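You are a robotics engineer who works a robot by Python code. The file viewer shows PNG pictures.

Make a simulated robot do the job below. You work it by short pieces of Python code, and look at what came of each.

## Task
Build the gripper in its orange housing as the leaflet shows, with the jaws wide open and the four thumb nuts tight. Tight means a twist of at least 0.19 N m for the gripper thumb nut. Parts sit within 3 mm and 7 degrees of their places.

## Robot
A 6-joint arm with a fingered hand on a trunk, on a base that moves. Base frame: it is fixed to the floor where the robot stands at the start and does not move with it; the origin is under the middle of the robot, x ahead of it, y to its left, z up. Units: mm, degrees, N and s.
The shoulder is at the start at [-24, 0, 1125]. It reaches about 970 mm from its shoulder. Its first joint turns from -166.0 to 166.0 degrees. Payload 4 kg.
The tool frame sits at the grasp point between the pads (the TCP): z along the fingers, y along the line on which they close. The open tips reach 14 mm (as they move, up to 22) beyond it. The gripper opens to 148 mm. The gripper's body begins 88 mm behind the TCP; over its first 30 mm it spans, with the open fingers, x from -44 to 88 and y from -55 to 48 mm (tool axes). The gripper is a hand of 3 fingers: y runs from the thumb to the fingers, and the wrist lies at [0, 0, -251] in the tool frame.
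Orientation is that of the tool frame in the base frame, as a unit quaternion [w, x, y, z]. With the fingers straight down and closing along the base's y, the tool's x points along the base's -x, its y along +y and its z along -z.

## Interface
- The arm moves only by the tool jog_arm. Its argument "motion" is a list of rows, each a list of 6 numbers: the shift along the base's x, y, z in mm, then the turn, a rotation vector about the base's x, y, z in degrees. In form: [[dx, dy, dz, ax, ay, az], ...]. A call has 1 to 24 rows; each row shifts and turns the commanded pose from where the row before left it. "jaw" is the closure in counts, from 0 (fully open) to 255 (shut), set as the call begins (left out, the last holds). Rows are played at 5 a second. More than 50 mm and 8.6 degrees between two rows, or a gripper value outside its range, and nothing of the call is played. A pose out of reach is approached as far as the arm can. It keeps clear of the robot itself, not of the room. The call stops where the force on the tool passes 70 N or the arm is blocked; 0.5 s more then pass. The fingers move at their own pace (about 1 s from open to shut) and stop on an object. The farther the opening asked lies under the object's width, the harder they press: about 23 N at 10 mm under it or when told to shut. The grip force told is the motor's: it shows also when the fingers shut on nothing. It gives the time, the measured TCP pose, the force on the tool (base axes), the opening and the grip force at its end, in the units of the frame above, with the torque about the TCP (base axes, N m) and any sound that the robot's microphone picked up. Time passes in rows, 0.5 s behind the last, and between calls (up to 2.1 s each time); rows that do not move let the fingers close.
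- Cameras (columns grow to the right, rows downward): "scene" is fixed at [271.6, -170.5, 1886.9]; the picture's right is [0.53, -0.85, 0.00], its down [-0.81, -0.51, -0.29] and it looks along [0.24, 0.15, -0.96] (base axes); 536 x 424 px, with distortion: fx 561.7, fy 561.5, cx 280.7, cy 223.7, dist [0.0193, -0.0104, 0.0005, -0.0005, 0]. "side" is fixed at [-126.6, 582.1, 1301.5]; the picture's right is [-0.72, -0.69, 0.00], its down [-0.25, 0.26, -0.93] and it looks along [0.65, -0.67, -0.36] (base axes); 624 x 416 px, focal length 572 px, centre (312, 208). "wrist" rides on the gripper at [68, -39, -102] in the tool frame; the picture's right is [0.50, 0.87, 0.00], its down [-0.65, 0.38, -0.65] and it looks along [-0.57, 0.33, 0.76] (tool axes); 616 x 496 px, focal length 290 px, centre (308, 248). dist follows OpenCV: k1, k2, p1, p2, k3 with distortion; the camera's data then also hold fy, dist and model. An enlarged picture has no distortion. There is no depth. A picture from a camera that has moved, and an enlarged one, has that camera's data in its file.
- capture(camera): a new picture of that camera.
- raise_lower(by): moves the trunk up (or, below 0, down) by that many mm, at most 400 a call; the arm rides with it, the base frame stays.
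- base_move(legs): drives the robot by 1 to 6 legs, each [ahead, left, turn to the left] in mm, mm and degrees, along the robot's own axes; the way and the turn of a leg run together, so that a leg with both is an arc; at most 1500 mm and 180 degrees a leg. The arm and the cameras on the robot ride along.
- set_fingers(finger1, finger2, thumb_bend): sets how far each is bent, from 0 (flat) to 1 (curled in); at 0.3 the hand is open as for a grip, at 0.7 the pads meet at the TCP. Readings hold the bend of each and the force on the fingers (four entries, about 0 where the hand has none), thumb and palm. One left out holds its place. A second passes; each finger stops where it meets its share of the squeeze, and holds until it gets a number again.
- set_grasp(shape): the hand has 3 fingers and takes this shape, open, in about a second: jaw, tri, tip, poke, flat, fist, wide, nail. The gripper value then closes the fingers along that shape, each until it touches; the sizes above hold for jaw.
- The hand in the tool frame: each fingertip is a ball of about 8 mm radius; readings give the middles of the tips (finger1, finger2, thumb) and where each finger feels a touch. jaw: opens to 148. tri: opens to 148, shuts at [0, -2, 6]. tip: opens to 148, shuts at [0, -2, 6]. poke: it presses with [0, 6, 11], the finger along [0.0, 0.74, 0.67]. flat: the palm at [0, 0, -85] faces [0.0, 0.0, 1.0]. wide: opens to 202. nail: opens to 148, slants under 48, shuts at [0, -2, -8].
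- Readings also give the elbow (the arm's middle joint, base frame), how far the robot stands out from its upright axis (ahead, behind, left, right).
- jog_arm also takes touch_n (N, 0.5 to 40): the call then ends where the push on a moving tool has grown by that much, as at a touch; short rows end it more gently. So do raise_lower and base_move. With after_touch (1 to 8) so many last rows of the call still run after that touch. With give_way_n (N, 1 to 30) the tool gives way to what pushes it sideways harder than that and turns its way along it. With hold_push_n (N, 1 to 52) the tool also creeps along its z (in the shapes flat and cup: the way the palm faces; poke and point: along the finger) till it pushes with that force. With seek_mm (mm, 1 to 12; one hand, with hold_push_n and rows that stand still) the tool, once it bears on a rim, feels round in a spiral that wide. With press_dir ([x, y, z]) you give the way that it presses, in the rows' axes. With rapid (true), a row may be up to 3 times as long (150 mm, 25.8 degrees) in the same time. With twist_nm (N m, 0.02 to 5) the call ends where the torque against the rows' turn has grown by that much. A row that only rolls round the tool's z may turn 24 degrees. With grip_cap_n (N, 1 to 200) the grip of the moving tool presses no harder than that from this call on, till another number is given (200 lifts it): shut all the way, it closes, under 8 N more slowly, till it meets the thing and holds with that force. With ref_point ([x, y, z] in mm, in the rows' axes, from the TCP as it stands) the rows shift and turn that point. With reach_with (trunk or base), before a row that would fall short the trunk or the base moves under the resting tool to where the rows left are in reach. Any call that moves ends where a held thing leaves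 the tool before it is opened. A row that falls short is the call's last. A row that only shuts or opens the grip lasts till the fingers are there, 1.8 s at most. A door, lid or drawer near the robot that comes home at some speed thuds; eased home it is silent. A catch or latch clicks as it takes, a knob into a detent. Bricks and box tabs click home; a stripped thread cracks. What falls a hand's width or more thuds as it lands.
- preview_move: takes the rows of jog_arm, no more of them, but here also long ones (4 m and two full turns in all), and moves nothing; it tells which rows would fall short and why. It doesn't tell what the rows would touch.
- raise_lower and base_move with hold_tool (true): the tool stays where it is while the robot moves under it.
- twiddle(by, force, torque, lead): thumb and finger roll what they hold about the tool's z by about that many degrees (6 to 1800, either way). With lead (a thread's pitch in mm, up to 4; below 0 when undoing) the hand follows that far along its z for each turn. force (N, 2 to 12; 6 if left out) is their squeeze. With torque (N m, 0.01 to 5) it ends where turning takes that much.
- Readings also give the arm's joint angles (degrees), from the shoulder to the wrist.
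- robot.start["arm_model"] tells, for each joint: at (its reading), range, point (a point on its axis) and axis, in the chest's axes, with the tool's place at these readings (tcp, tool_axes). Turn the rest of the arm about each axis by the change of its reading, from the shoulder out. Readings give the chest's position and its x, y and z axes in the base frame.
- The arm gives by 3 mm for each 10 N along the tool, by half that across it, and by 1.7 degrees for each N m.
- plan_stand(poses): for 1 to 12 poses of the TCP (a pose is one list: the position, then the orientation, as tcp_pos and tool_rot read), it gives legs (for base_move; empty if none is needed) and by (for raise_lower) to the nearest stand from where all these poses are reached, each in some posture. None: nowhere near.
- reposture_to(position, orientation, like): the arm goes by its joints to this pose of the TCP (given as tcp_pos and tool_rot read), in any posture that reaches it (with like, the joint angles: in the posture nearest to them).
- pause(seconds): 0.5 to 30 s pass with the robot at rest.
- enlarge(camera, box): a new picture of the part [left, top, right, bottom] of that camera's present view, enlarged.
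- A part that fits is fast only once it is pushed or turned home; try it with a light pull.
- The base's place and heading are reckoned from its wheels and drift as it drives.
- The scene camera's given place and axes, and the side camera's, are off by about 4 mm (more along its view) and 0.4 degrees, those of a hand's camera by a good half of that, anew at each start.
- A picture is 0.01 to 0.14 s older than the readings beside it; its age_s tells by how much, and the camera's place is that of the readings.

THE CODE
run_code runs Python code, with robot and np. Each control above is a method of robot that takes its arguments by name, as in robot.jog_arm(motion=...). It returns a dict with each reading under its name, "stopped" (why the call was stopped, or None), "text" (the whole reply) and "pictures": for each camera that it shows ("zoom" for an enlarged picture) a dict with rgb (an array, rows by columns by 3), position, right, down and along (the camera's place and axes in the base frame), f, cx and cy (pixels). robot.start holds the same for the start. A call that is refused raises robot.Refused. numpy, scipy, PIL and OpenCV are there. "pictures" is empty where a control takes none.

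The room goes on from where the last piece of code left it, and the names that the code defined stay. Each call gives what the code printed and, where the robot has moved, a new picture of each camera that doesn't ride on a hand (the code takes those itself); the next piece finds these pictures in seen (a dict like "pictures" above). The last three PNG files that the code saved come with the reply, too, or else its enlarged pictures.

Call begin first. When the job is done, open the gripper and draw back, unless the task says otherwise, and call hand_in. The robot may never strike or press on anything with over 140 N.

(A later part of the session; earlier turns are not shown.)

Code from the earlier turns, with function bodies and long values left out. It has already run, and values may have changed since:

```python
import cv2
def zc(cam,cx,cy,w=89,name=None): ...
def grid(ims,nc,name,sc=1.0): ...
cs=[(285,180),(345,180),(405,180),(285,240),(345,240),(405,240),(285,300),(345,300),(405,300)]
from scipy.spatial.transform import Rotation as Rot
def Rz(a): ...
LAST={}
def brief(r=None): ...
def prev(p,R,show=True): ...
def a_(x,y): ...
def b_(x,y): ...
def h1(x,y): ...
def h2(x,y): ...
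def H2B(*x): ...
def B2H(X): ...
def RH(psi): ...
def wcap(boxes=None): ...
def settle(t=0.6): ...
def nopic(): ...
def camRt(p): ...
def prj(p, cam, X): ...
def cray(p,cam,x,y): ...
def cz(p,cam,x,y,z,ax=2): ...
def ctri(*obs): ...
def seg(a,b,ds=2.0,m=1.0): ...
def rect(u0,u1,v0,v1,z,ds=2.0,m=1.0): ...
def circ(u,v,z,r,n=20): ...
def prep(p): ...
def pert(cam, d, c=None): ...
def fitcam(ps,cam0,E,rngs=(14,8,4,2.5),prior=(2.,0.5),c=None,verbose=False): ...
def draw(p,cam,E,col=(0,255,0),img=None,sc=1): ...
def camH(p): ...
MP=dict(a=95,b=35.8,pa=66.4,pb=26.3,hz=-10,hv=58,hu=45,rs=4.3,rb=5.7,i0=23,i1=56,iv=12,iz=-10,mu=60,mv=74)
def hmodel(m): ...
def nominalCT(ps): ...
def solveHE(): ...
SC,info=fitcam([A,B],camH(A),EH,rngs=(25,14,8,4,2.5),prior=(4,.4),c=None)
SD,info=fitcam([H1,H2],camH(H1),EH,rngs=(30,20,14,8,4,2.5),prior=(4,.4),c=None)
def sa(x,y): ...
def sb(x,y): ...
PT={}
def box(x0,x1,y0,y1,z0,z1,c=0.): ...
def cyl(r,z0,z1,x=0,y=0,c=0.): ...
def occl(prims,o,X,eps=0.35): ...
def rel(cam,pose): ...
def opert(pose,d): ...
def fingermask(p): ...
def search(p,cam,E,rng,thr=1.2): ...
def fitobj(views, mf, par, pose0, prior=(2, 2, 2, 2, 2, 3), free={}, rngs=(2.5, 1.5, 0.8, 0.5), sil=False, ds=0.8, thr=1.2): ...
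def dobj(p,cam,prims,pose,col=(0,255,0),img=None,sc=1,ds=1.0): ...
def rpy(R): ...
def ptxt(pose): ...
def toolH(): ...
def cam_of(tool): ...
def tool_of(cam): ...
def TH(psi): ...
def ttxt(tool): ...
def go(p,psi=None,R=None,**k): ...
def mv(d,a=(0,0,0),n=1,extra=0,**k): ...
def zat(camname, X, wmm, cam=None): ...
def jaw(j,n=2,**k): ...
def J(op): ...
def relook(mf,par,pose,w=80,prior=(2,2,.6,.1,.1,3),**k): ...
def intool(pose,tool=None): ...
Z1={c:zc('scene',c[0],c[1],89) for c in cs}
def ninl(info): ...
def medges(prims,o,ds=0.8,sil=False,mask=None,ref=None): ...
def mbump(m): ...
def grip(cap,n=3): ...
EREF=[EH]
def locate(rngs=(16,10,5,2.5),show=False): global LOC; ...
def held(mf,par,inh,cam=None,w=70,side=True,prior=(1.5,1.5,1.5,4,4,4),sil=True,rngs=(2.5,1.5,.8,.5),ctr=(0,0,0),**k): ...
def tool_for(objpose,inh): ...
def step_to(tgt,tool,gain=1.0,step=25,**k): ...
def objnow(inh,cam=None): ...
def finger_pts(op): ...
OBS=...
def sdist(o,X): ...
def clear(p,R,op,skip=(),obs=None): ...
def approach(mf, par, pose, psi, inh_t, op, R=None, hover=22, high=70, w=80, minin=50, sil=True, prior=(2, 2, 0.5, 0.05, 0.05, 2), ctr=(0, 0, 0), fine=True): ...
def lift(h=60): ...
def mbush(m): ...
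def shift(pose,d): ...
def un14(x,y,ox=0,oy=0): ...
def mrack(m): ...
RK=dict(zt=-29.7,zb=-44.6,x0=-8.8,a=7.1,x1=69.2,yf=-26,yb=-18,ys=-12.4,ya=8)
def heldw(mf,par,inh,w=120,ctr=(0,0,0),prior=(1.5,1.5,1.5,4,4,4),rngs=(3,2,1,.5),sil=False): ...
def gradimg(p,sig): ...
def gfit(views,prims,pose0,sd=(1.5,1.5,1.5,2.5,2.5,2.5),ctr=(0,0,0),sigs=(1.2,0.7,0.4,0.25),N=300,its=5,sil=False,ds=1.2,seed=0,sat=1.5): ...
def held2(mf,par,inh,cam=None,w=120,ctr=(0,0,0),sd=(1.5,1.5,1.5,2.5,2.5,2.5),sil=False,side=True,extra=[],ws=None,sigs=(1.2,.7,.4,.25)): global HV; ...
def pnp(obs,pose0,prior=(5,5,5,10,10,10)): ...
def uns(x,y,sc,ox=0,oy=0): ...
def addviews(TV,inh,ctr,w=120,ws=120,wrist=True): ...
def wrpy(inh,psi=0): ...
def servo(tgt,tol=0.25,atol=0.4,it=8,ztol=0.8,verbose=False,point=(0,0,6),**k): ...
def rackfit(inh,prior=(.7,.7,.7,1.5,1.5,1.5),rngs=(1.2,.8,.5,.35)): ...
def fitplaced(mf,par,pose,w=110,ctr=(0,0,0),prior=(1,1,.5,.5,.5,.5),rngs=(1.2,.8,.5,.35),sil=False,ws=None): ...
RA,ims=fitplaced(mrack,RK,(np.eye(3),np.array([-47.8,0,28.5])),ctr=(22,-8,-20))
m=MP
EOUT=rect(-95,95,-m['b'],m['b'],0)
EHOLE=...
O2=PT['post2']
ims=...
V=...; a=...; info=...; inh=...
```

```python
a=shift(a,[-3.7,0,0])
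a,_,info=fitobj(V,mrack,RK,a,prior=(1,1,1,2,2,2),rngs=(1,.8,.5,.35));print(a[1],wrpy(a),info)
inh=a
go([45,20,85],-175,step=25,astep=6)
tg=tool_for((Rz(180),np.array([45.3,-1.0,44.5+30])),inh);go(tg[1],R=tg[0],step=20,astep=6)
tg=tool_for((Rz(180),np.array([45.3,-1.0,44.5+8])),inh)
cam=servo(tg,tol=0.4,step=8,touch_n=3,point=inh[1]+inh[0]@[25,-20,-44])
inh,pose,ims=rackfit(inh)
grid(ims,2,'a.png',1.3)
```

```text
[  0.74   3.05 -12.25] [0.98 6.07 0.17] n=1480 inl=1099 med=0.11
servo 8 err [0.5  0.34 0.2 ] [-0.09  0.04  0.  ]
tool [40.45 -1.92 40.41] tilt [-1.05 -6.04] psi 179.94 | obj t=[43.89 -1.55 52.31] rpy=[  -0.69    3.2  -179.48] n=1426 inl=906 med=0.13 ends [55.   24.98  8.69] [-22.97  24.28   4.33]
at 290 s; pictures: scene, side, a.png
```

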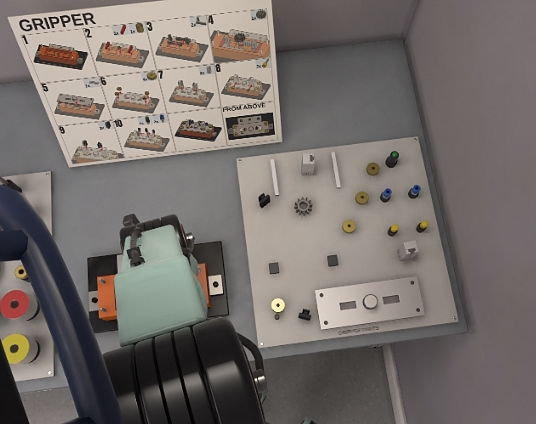

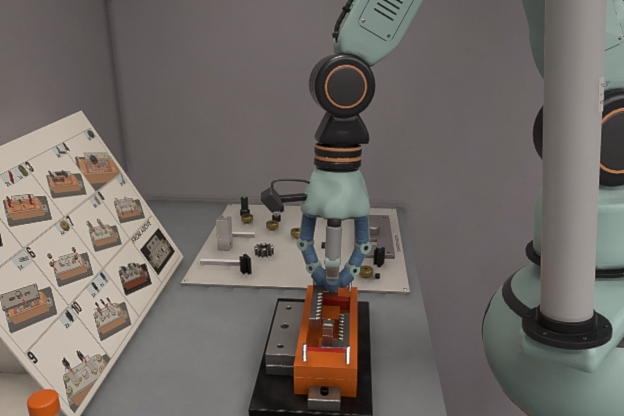

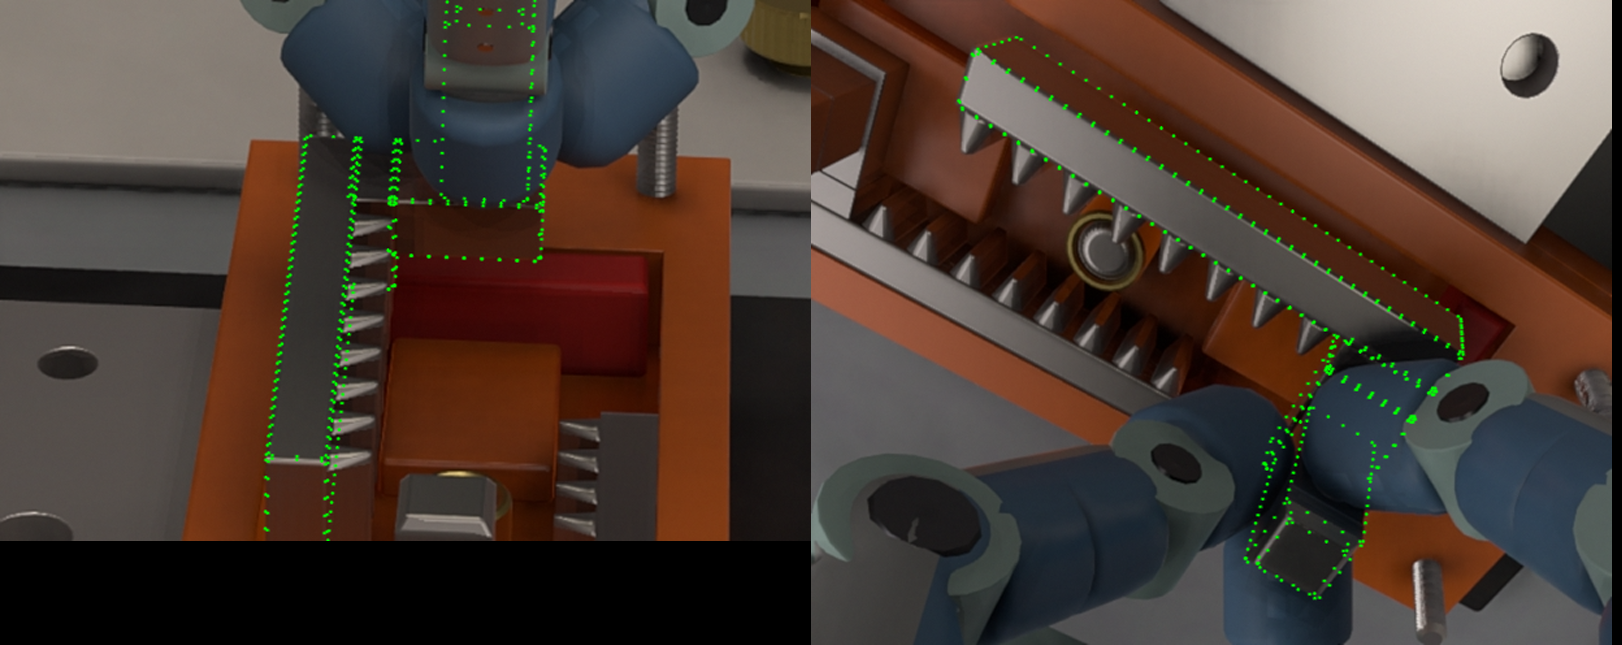

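```python
tg=tool_for((Rz(180)@Rot.from_euler('y',0.3,degrees=True).as_matrix(),np.array([45.3,-0.9,44.5+3])),inh)
cam=servo(tg,tol=0.5,step=4,touch_n=3,it=2,point=inh[1]+inh[0]@[25,-20,-44])
mv([0,0,-8],n=4,touch_n=2.5);brief()
inh,pose,ims=rackfit(inh)
e0=shift(pose,[-8.9,-25.9,-44.5])[1];e1=shift(pose,[69.2,-25.9,-44.5])[1]
grid(ims,2,'a.png',1.0)
```

```text
servo 2 err [ 0.11 -0.49 -0.25] [-0.02 -0.02 -0.18]
pos [324.6  78.7 931.6] rpy [  -9.06    0.55 -140.77] F [0.3, -0.1, -1.6] T [-0.04, 0.01, -0.02] open 7.7 grip 17.8
tool [41.09 -0.87 28.38] tilt [-0.27 -9.  ] psi 179.48 | obj t=[44.8  -0.16 40.75] rpy=[   0.12    1.09 -179.95] n=1424 inl=893 med=0.13 ends [54.53 25.65 -3.63] [-23.55  25.59  -5.12]
at 293 s; pictures: scene, side, a.png
```

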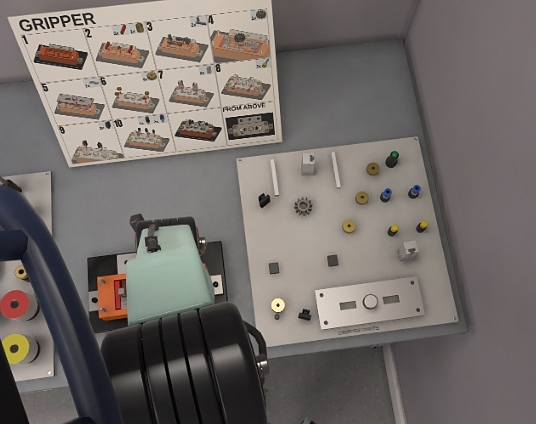

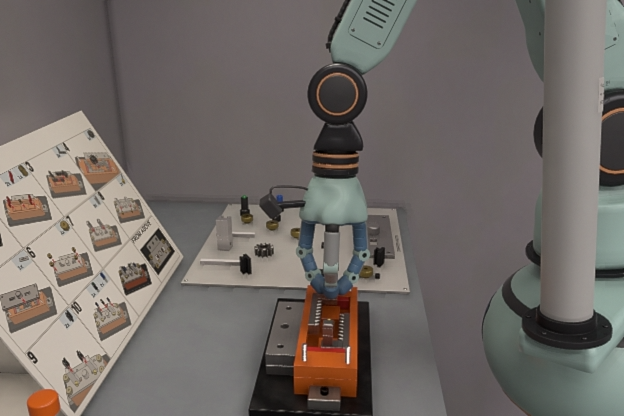

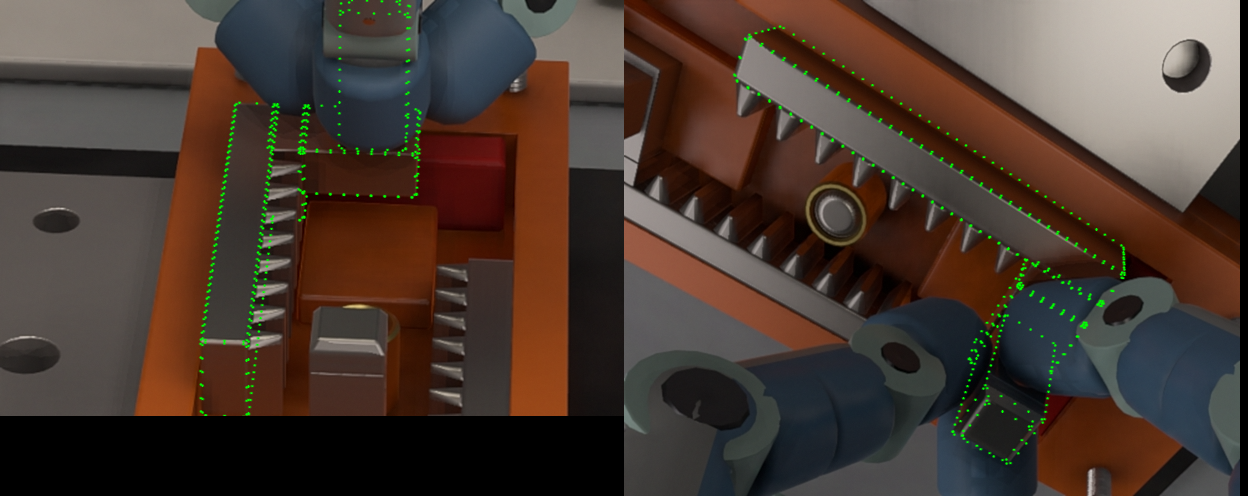

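```python
mv([0,0.7,0],n=1,touch_n=3);brief()
mv([0,0,-14],n=12,touch_n=4);brief()
inh,pose,ims=rackfit(inh)
if pose[1][2]<30.3:
    mv([2.9,0,0],n=5,touch_n=4);brief()
    jaw(255,2,grip_cap_n=4);jaw(J(28),2);brief()
    mv([0,0,42],n=5);jaw(J(90),1)
    go([20,0,80],-205)
    RB,ims=fitplaced(mrack,RK,(Rz(180),np.array([47.3,0,29.2])),ctr=(22,-8,-20))
    del OBS['post2'],OBS['bar2']
grid(ims,2,'a.png',1.0)
```

```text
pos [324.6  78.7 931.9] rpy [  -9.06    0.55 -140.77] F [0.3, -0.6, -1.9] T [-0.06, -0.02, -0.04] open 7.7 grip 18.0
pos [324.2  78.9 920.9] rpy [  -9.06    0.55 -140.77] F [0.6, -0.4, -0.1] T [0.0, -0.01, 0.01] open 7.8 grip 18.0 STOP:stopped in row 12: the force on the tool changed by as much as was asked; the commanded pose now lies on the row's line, as far along as the tool got
tool [41.13 -0.71 17.1 ] tilt [-0.24 -8.96] psi 179.46 | obj t=[45.    0.22 29.46] rpy=[   0.23    0.29 -179.92] n=1387 inl=975 med=0.14 ends [ 54.09  25.96 -15.1 ] [-24.    25.85 -15.5 ]
pos [327.2  75.7 920.1] rpy [  -9.06    0.56 -140.63] F [-0.8, 0.6, -0.5] T [-0.02, 0.0, 0.03] open 7.8 grip 18.0
pos [327.8  76.5 919.6] rpy [  -9.12    0.7  -140.68] F [0.7, 0.7, -0.6] T [0.0, -0.01, 0.0] open 28.9 grip 0.0
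t=[47.59  0.15 29.38] rpy=[  -0.12    0.29 -179.41] n=1855 inl=1367 med=0.12
at 303 s; pictures: scene, side, a.png
```

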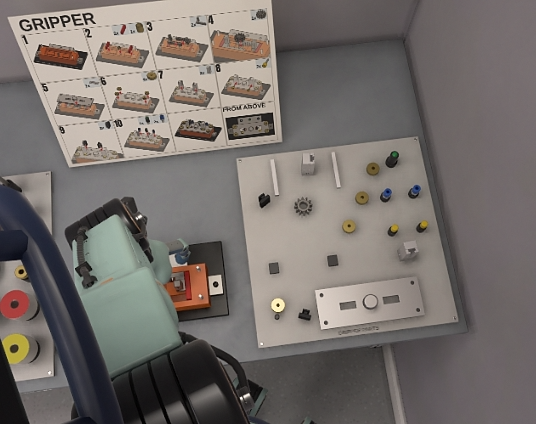

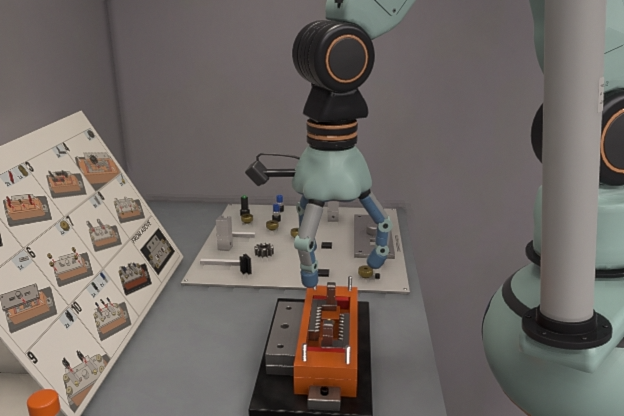

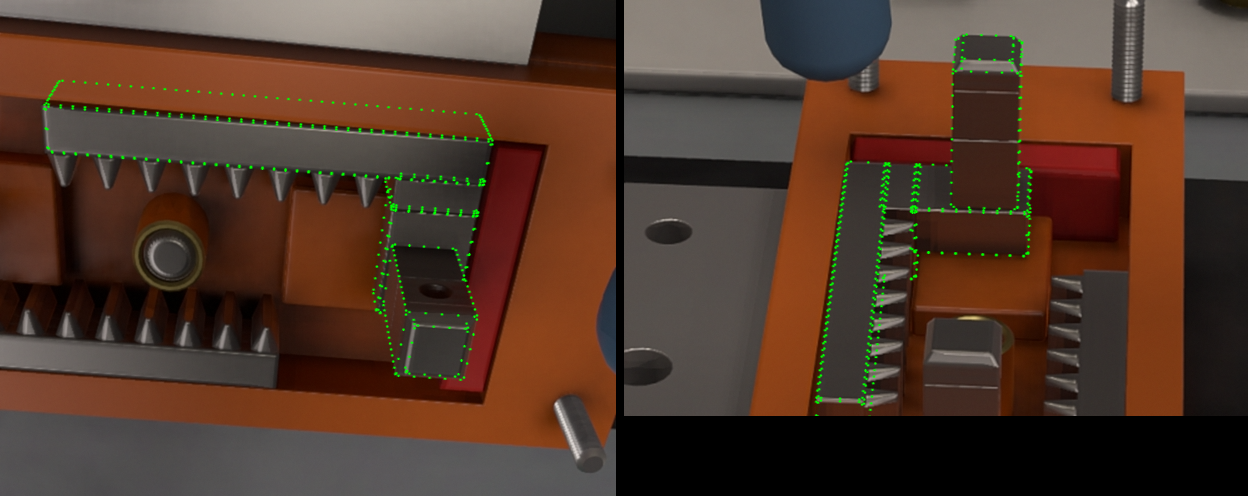

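```python
go([110,40,85],-100,astep=8)
X=PT['pinion'];PV=[(zat('scene',X-[0,0,7],60),SC)]
go([270,100,70],-30,astep=8);jaw(0,1)
PV.append((zat('side',X-[0,0,7],60),SD))
go([286,130,30],-30);settle();cam=cam_of(toolH());PV.append((zat('wrist',X-[0,0,7],60,cam),cam))
TOP=zat('scene',[0,0,0],110)
im=TOP['rgb'].copy()
pts=np.array([[RA[1][0]+12+k*7.854,-12.4,-2.5] for k in range(8)]+[[RB[1][0]-12-k*7.854,12.4,-2.5] for k in range(8)])
grid([cv2.resize(p['rgb'],None,fx=1.4,fy=1.4,interpolation=cv2.INTER_CUBIC) for p,c in PV]+[draw(TOP,SC,pts,sc=1.4)],2,'a.png')
```

```text
at 312 s; pictures: scene, side, a.png
```

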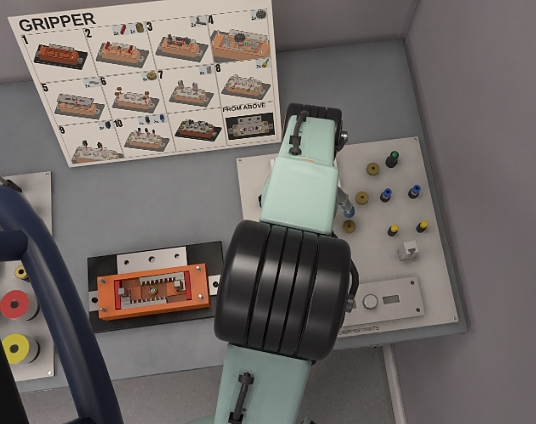

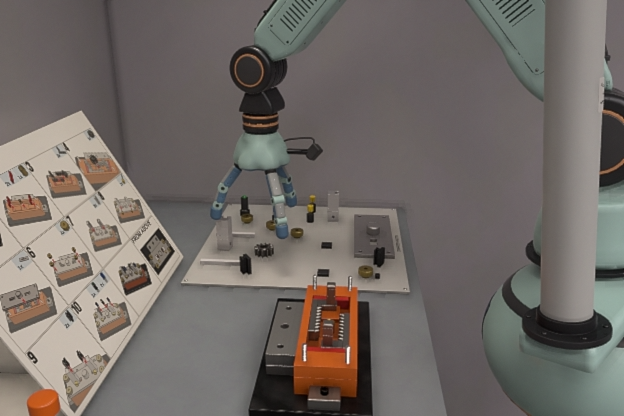

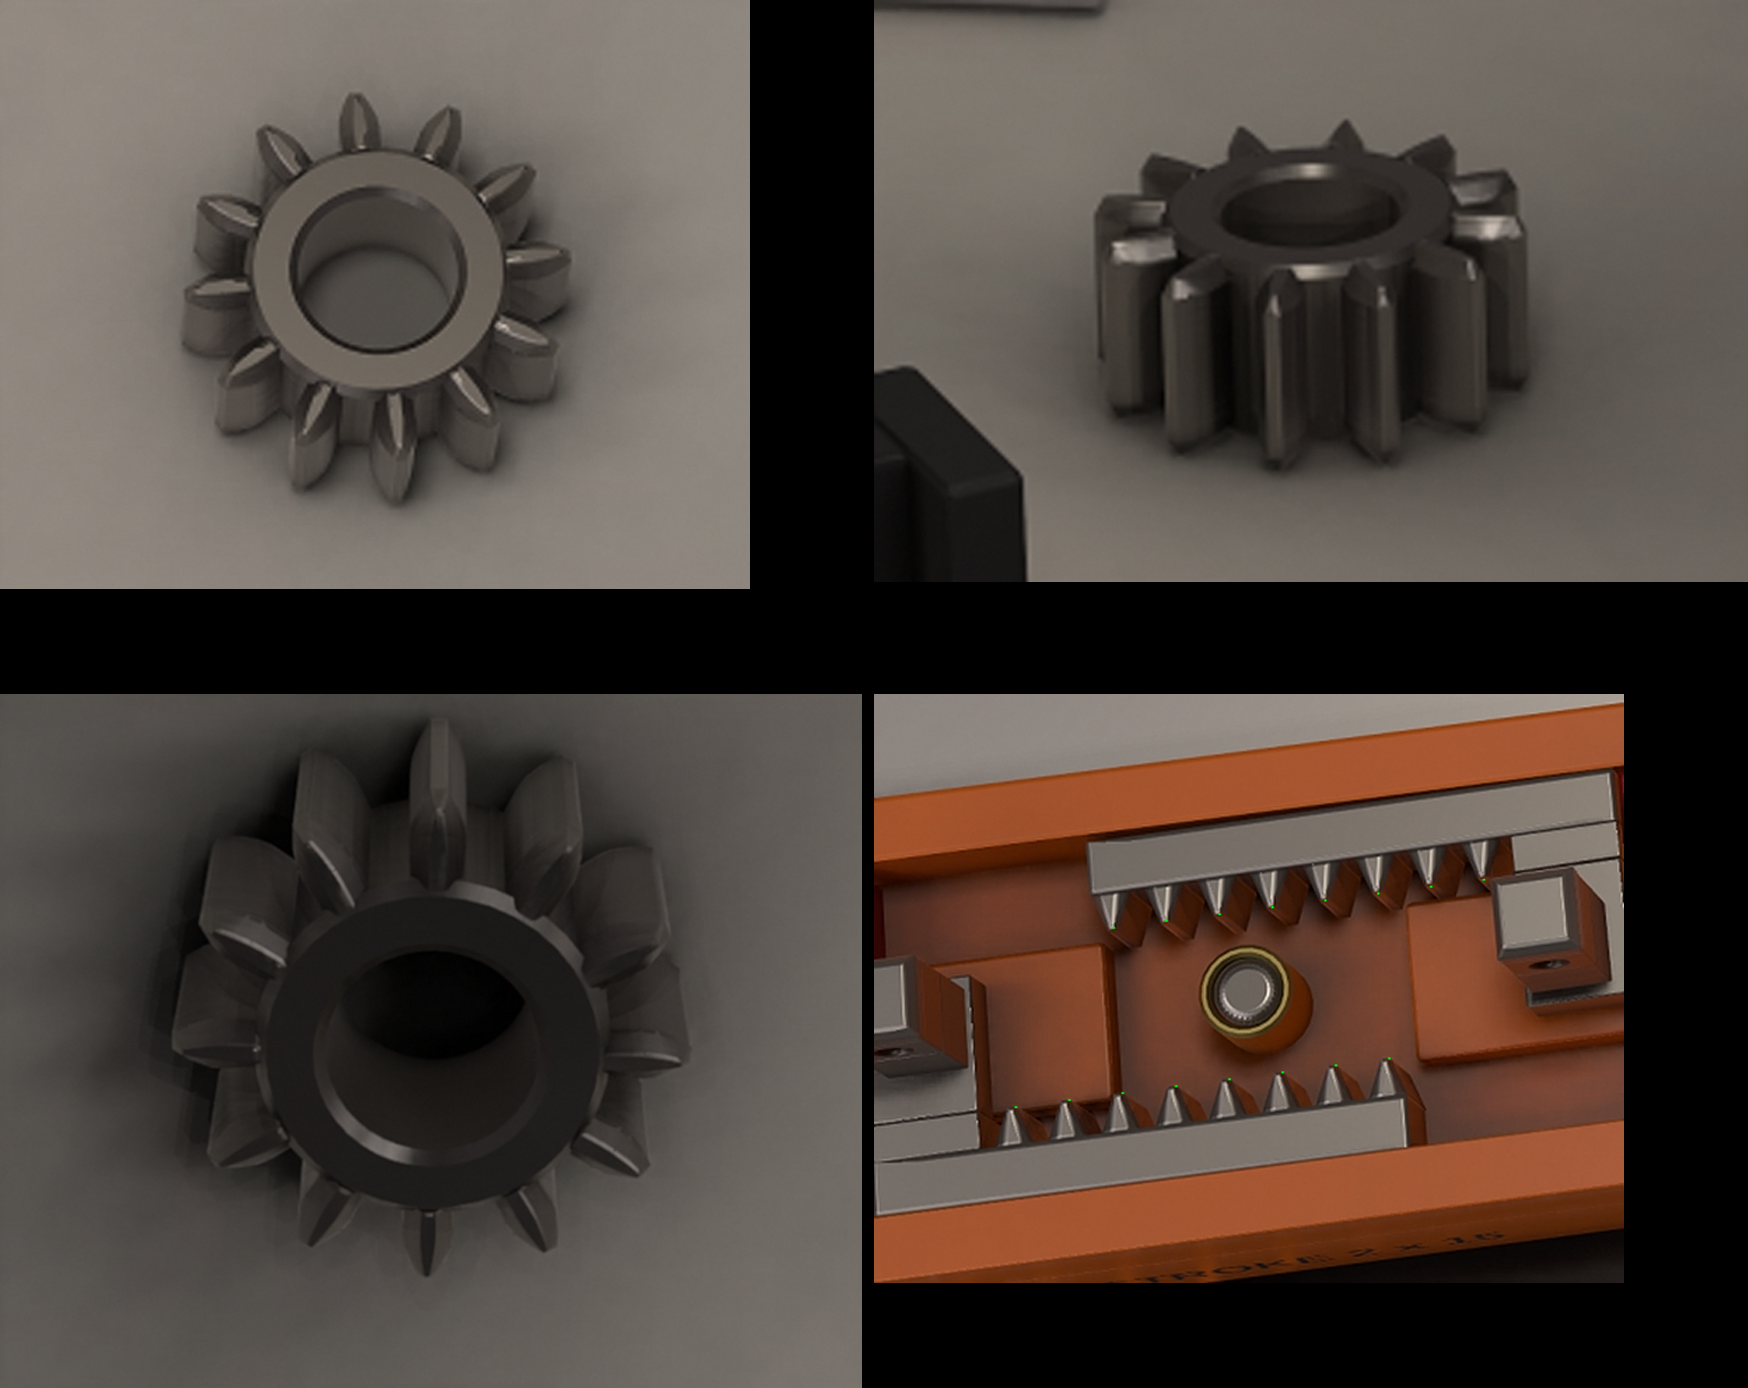

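```python
def mpin(m):
    E=[circ(0,0,0,m['ro'],70),circ(0,0,0,m['ri'],50)]
    P=[cyl(11.9,-15,-.9)]
    for k in range(12):
        R=Rz(30*k)
        for s in(-1,1):
            E.append(seg(R@[14.6,s*1.65,-1.9],R@[17.4,s*.55,-1.9],.7,.2))
    return [('edge',np.vstack(E))]
PN=dict(ro=11.0,ri=8.0)
pn,PN,info=fitobj(PV[:1],mpin,PN,(np.eye(3),X),prior=(1,1,.1,.01,.01,3),free=dict(ro=.5,ri=.5),rngs=(.8,.5,.3));print(ptxt(pn),PN,info)
a,_,info=fitobj(PV[2:],mpin,PN,(pn[0],pn[1]+[-.5,-1.5,.3]),prior=(2,2,.5,.01,.01,1),rngs=(1.5,.8,.5,.3));print(ptxt(a),info)
ims=[dobj(*PV[0],mpin(PN),pn),dobj(*PV[2],mpin(PN),a)]
yaw=rpy(pn[0])[2]
print(clear(pn[1]+[0,0,2.5],TH(-30),46,['pinion']))
inh,im2=approach(mpin,PN,a,-30+yaw,[0,0,2.5],45,w=70,hover=20,high=30,sil=False,minin=60,ctr=(0,0,-5))
grid(ims+im2,4,'a.png',0.75)
```

```text
t=[286.71 130.58 -30.55] rpy=[ 0.    0.   -1.15] {'ro': np.float64(11.204651715842484), 'ri': np.float64(7.960276608369561)} n=209 inl=188 med=0.03
t=[286.53 128.39 -30.4 ] rpy=[ 0.    0.   -1.57] n=208 inl=176 med=0.06
[(-0.4, 'jaw1'), (27.7, 'pad1')]
tool [285.98 128.1   -9.15] tilt [-0.36  0.16] psi -31.24 | obj t=[286.33 127.98 -30.34] rpy=[-0.    0.   -1.65] n=209 inl=168 med=0.09 in tool [-0.21 -0.42 21.19]
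tool [286.71 130.08 -26.95] tilt [-0.36  0.16] psi -31.24 | obj t=[287.24 130.06 -30.34] rpy=[-0.    0.   -1.44] n=209 inl=164 med=0.08 in tool [-0.28 -0.47  3.39]
fine [ 0.53 -0.02 -0.9 ]
at 318 s; pictures: scene, side, a.png
```

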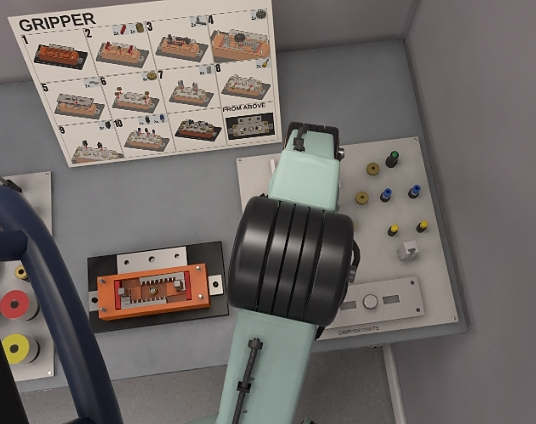

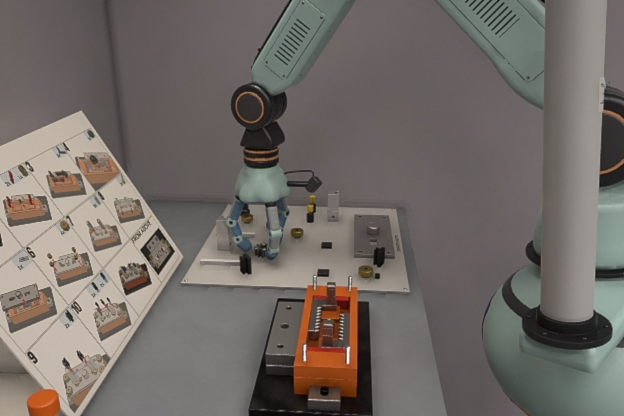

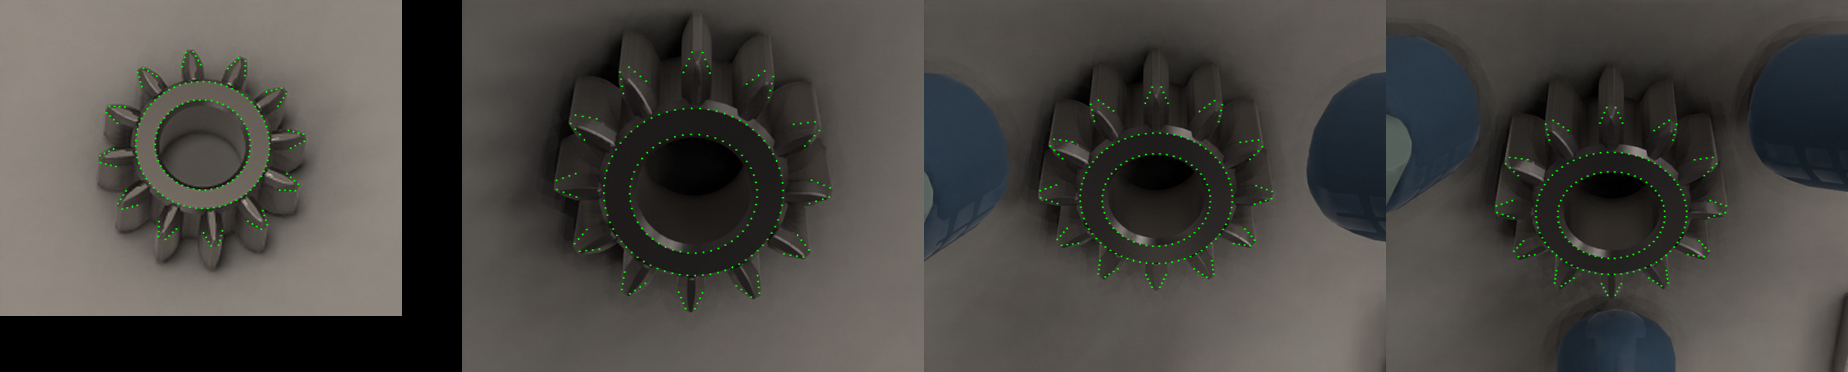

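```python
grip(5,1);grip(10)
inh,im0=heldw(mpin,PN,inh,w=60,ctr=(0,0,-5),prior=(1,1,.5,2,2,3),rngs=(1.5,1,.5,.3))
lift(110);brief();del OBS['pinion']
go([120,70,80],-30);go([0,50,60],-30);settle();brief()
def mpin2(m):
    P=mpin(m)
    E=[]
    for k in range(12):
        R=Rz(30*k)
        E.append(seg(R@[17.45,0,-2.5],R@[17.45,0,-12.5],2,.2))
    return P
pose,inh,tool,ims=held(mpin,PN,inh,w=60,ctr=(0,0,-5),prior=(1,1,1,3,3,3),sil=False,rngs=(1.5,1,.5,.3));print(inh[1],wrpy(inh,-30))
grid([im0]+ims,3,'a.png')
```

```text
open 31.8 grip 5.4 [4.0, 3.9, 0.0, 0.0, 3.9, 0.0] [[20.7, 12.3, 5.8], [-20.7, 11.6, 6.3], [-0.1, -22.9, 6.5]] [0.3, 0.1, 0.3]
open 31.2 grip 10.1 [7.8, 8.8, 0.0, 0.0, 8.4, 0.0] [[20.4, 11.6, 4.7], [-20.7, 11.6, 6.3], [-0.2, -22.9, 5.7]] [0.3, -0.3, -0.7]
in hand [0.16 1.08 2.41] world rpy [-0.02 -0.47 -2.3 ] n=183 inl=161 med=0.06
pos [580.5 -28.3 986. ] rpy [0.13 0.22 8.6 ] F [0.0, 0.2, -0.8] T [-0.01, 0.0, -0.03] open 28.7 grip 9.5
pos [338.3 141.4 963.2] rpy [-0.12 -0.1  10.1 ] F [0.5, -0.6, -0.5] T [-0.03, 0.0, -0.01] open 29.1 grip 10.2
tool [ 1.23 50.75 59.69] tilt [-0.01 -0.1 ] psi -29.74 | obj t=[ 0.5  51.63 56.55] rpy=[ 1.47 -2.79 -1.18] n=137 inl=91 med=0.13
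[-0.41  1.08  3.14] [ 1.53 -2.7  -1.44]
at 327 s; pictures: scene, side, a.png
```

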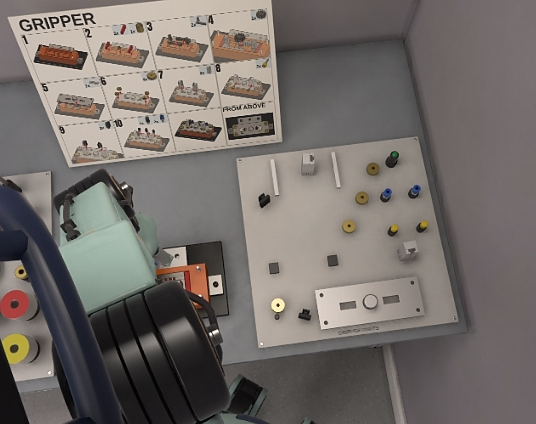

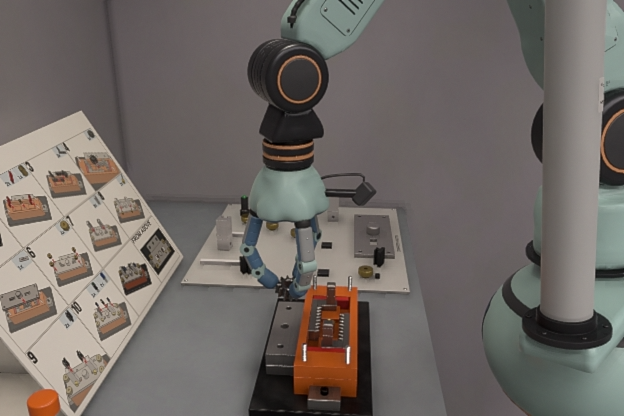

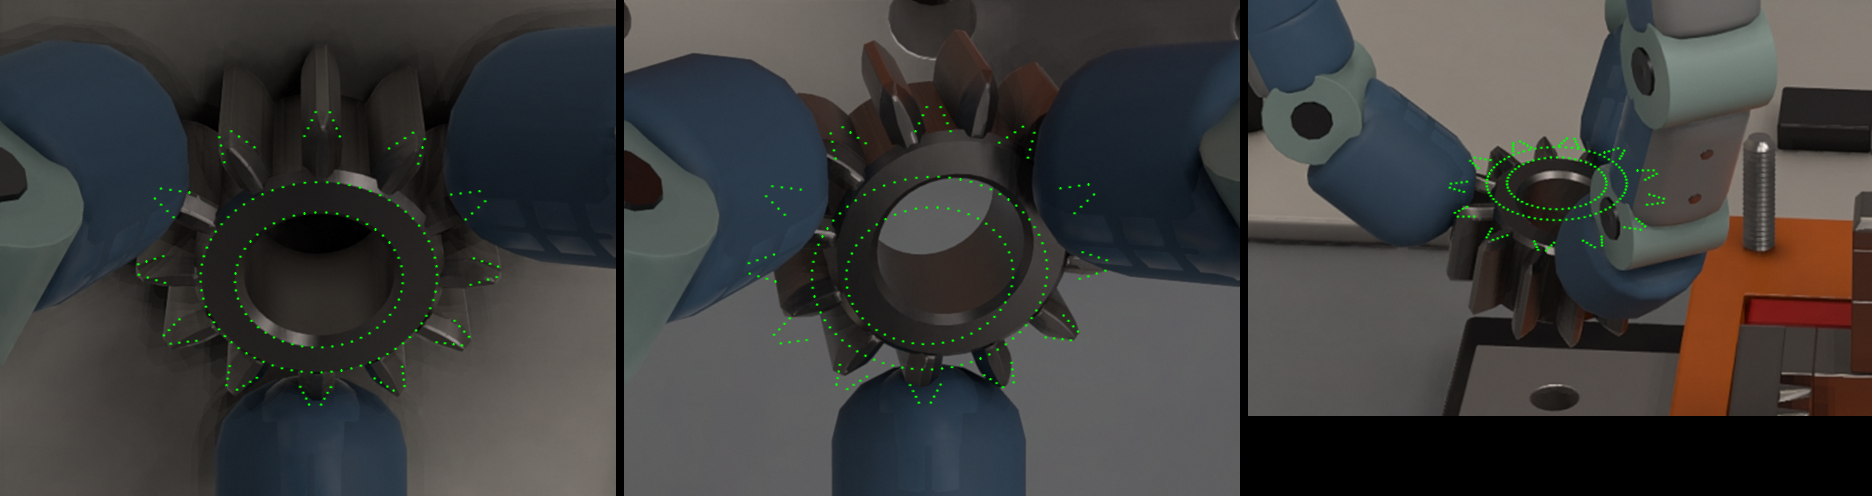

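```python
go([10,125,15],-30,step=14);brief()
go([10,128,-18],-30,step=10);brief()
mv([0,0,-18],n=12,touch_n=2);brief();print(ttxt(toolH()))
cam=cam_of(toolH());X=toolH()[1]-[0,0,10]
grid([zat('wrist',X,70,cam),zat('side',X,100)],2,'a.png')
```

```text
pos [367.  161.6 942.1] rpy [-0.02 -0.23 10.1 ] F [0.7, 0.2, -0.4] T [0.01, -0.02, -0.04] open 11.2 grip 0.1 STOP:stopped in row 6: the held thing left the tool; the commanded pose is now the measured one
pos [404.3 184.8 885. ] rpy [-0.2   0.36  9.98] F [0.3, 0.2, -0.3] T [-0.02, -0.01, 0.02] open 0.0 grip 9.8
pos [404.2 185.6 867.1] rpy [-0.42  0.5   9.98] F [0.3, 0.2, 0.3] T [0.02, 0.0, 0.0] open 0.0 grip 9.9
tool [  9.73 129.5  -36.61] tilt [-0.52 -0.4 ] psi -29.86
at 333 s; pictures: scene, side, a.png
```

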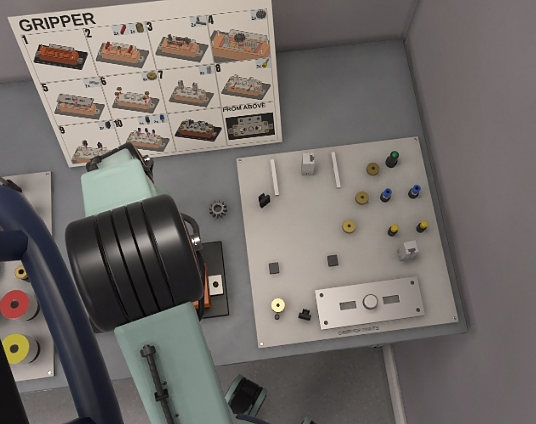

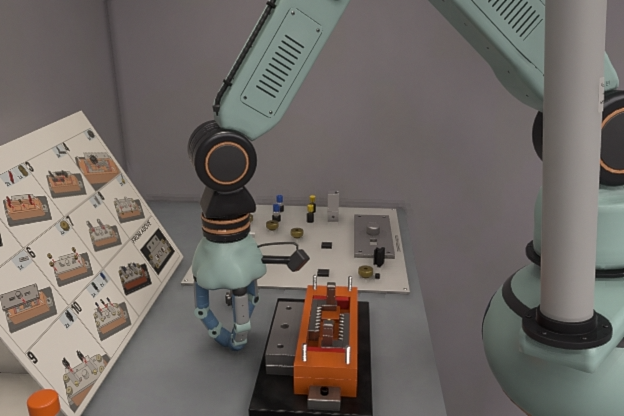

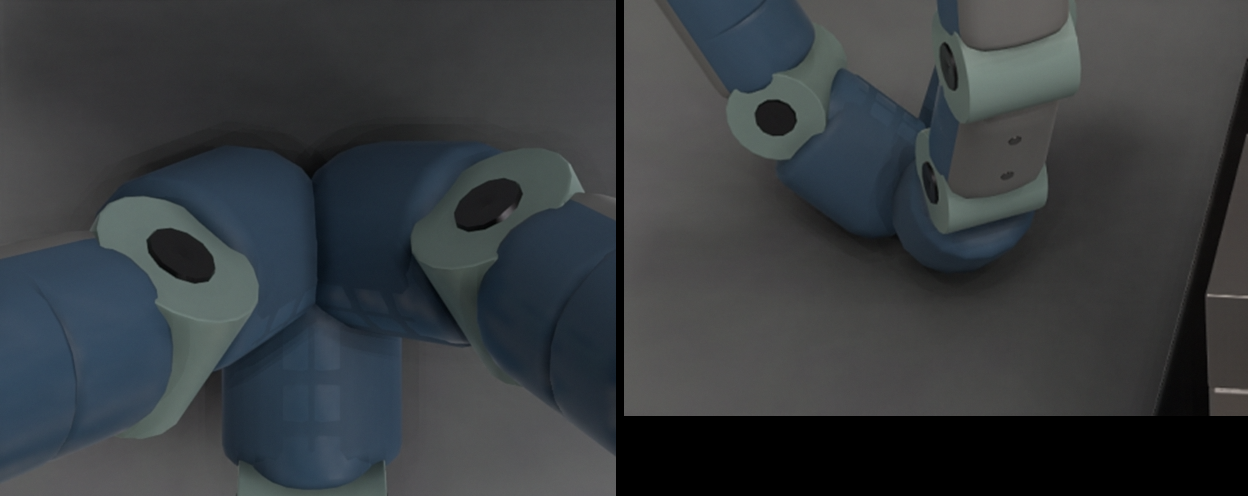

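```python
mv([0,0,110],n=4);go([0,40,75],-30);jaw(J(50),1,grip_cap_n=200)
X0=cz(dict(f=561.7,cx=280.7,cy=223.7),SC,218,209,-34);print(X0)
p=zat('scene',X0-[0,0,5],70);s=zat('side',X0-[0,0,5],70)
Z2={c:zc('scene',c[0],c[1],89) for c in cs}
df=[np.clip(128+Z2[c]['rgb'].astype(int)-Z1[c]['rgb'].astype(int),0,255).astype(np.uint8) for c in cs]
grid(df,3,'b.png',0.45)
grid([p,s],2,'a.png')
```

```text
[126.38 144.15 -34.  ]
at 337 s; pictures: scene, side, b.png, a.png
```

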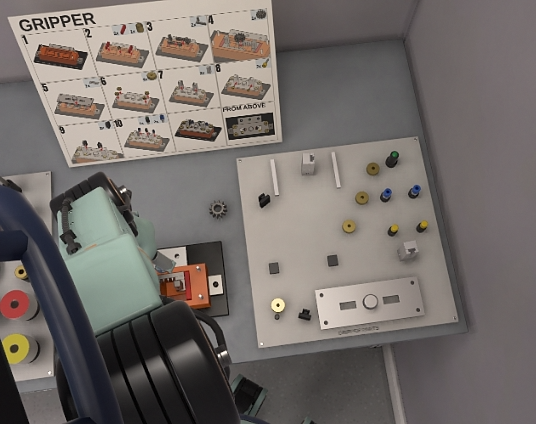

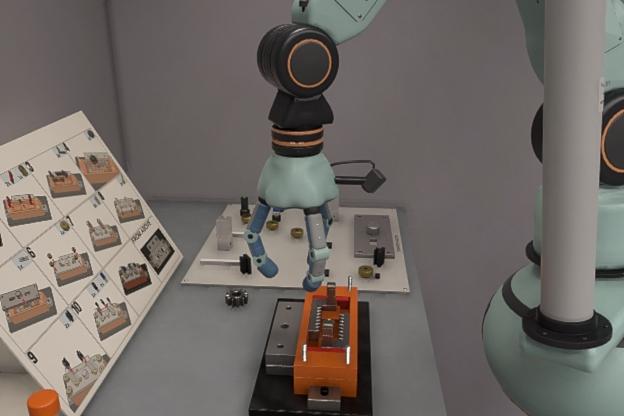

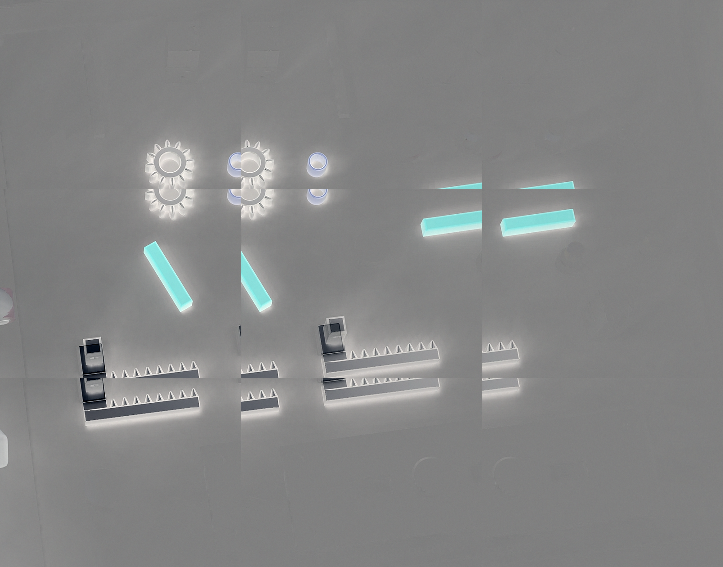

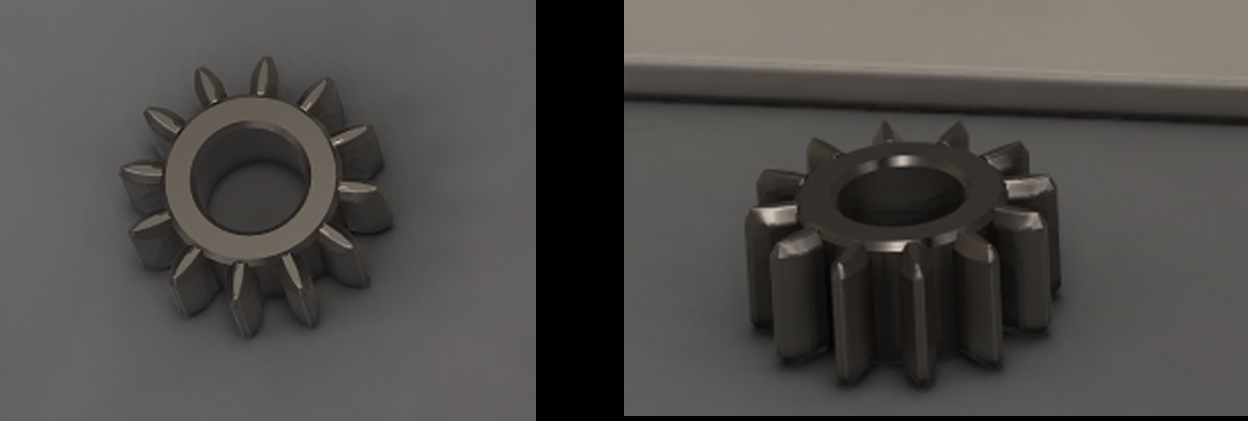

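```python
X,e=ctri((p,SC,251,178),(s,SD,902-624,191));t=cz(p,SC,268,60,X[2]-1);yaw=(np.degrees(np.arctan2(*(t-X)[[1,0]]))+15)%30-15;print(X,e,yaw)
pn,_,info=fitobj([(p,SC),(s,SD)],mpin,PN,(Rz(yaw),X),prior=(1,1,.3,.01,.01,3),rngs=(.8,.5,.3));print(ptxt(pn),info)
yaw=rpy(pn[0])[2]
psi=yaw+15; psi=psi-30*round((psi+90)/30); print(psi,clear(pn[1],TH(psi),46))
inh,ims=approach(mpin,PN,pn,psi,[0,0,0.0],44,w=70,hover=20,high=70,sil=False,minin=60,ctr=(0,0,-5))
if inh:
    grip(4,1);grip(10)
    inh,im=heldw(mpin,PN,inh,w=60,ctr=(0,0,-5),prior=(1,1,.5,2,2,3),rngs=(1.5,1,.5,.3));ims=[ims[-1],im]
    mv([0,0,6],n=3);settle(5);brief();print(LAST['fingertips'])
    inh,im=heldw(mpin,PN,inh,w=60,ctr=(0,0,-5),prior=(1,1,.5,2,2,3),rngs=(1.5,1,.5,.3));ims.append(im)
    ims.append(zat('side',pn[1],90))
grid(ims,4,'a.png',0.75)
```

```text
[125.01 147.75 -36.32] [0.09, 0.09] -12.90422581146268
t=[124.9  147.88 -36.2 ] rpy=[ -0.    0.  -12.9] n=389 inl=333 med=0.05
-87.90249775440272 [(31.6, 'pad1'), (63.2, 'w1')]
tool [124.62 146.69 -16.47] tilt [0.5  0.22] psi -87.74 | obj t=[125.52 146.69 -35.75] rpy=[  0.   -0.  -12.5] n=214 inl=157 med=0.10 in tool [-0.73 -0.12 19.28]
tool [124.14 148.   -35.57] tilt [0.44 0.07] psi -87.74 | obj t=[124.07 148.07 -35.84] rpy=[  0.    -0.   -12.12] n=212 inl=151 med=0.11 in tool [0.07 0.08 0.26]
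open 28.7 grip 4.3 [2.9, 3.6, 0.0, 0.1, 3.7, 0.0] [[19.6, 12.4, 6.4], [-18.9, 10.6, 5.8], [0.3, -22.3, 6.2]] [0.1, -0.3, 0.1]
open 29.3 grip 9.9 [8.4, 9.9, 0.1, 0.1, 9.9, 0.0] [[19.4, 11.4, 5.7], [-18.4, 11.5, 6.3], [0.4, -21.0, 4.5]] [0.0, -0.2, 0.7]
in hand [ 0.34  0.34 -0.14] world rpy [ -0.02   0.37 -12.47] n=158 inl=139 med=0.05
pos [491.3 108.7 873.8] rpy [  0.13  -0.57 -47.9 ] F [-0.2, -0.1, -0.7] T [0.02, 0.03, -0.03] open 29.3 grip 9.8
[[19.4, 11.4, 5.7], [-18.4, 11.5, 6.3], [0.4, -21.0, 4.5]]
in hand [ 0.36  0.35 -0.17] world rpy [  0.27   0.42 -12.37] n=155 inl=137 med=0.05
at 353 s; pictures: scene, side, a.png
```

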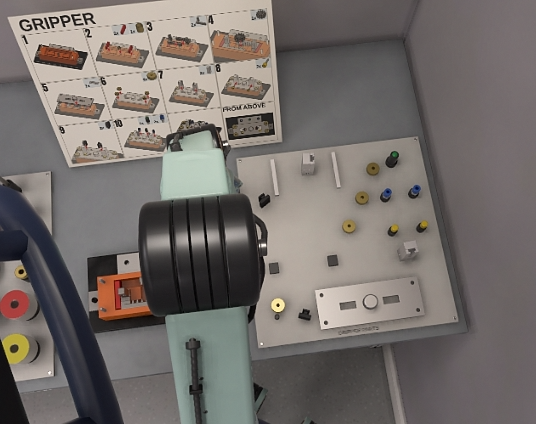

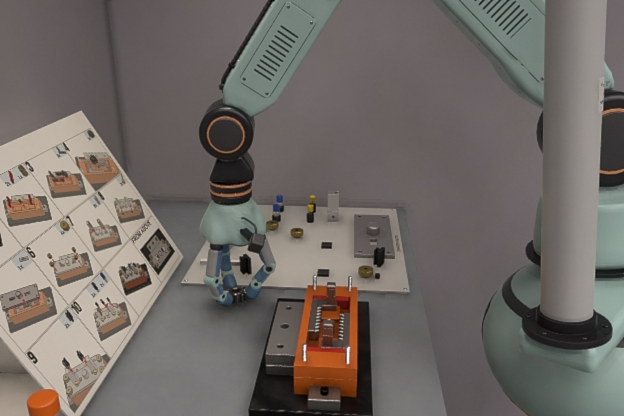

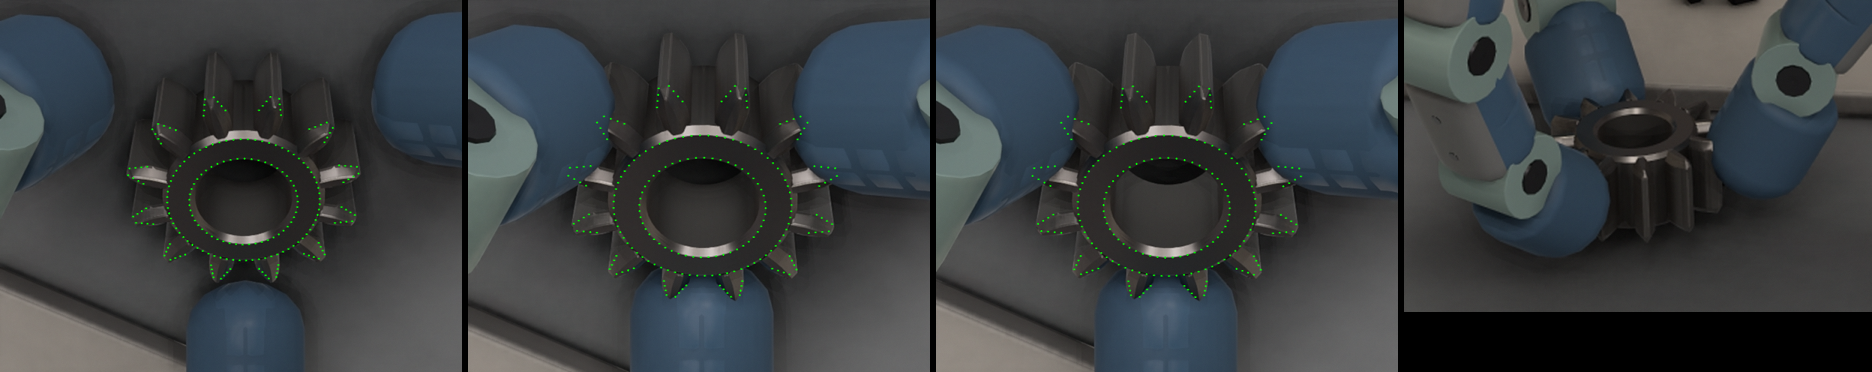

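```python
def must(r):
    if r and r['stopped']: brief(r); raise RuntimeError('stopped: '+r['stopped'])
    return r
must(lift(85));must(go([0,0,58],-99,step=25));settle()
pose,inh,tool,ims=held(mpin,PN,inh,w=60,ctr=(0,0,-5),prior=(.7,.7,.7,1,1,2),sil=False,rngs=(1,.6,.3));print(inh[1],wrpy(inh,-99))
tg=tool_for((Rz(-24),np.array([0,0,30])),inh)
cam=servo(tg,tol=0.5,step=8,touch_n=2.5,point=inh[1]+[0,0,15])
pose,inh,tool,ims=held(mpin,PN,inh,cam,w=70,ctr=(0,0,-5),prior=(.7,.7,.7,1,1,2),sil=False,rngs=(1,.6,.3));print(inh[1],wrpy(inh,-99))
ims.append(robot.capture(camera='wrist')['pictures']['wrist'])
grid(ims,3,'a.png')
```

```text
tool [ 1.9  -0.47 58.33] tilt [-0.15 -0.1 ] psi -99.20 | obj t=[ 1.51 -0.37 58.63] rpy=[ -0.37   1.35 -24.61] n=305 inl=273 med=0.05
[ 0.41  0.04 -0.3 ] [ -0.23   1.23 -24.42]
servo 3 err [-0.08  0.32  0.27] [ 0.06  0.04 -0.25]
tool [ 0.47 -0.4  29.44] tilt [ 1.29 -0.16] psi -98.34 | obj t=[-0.33 -0.15 29.8 ] rpy=[ -0.23  -0.76 -23.41] n=303 inl=280 med=0.07
[ 0.82  0.13 -0.37] [ -0.42   0.53 -24.08]
at 360 s; pictures: scene, side, a.png
```

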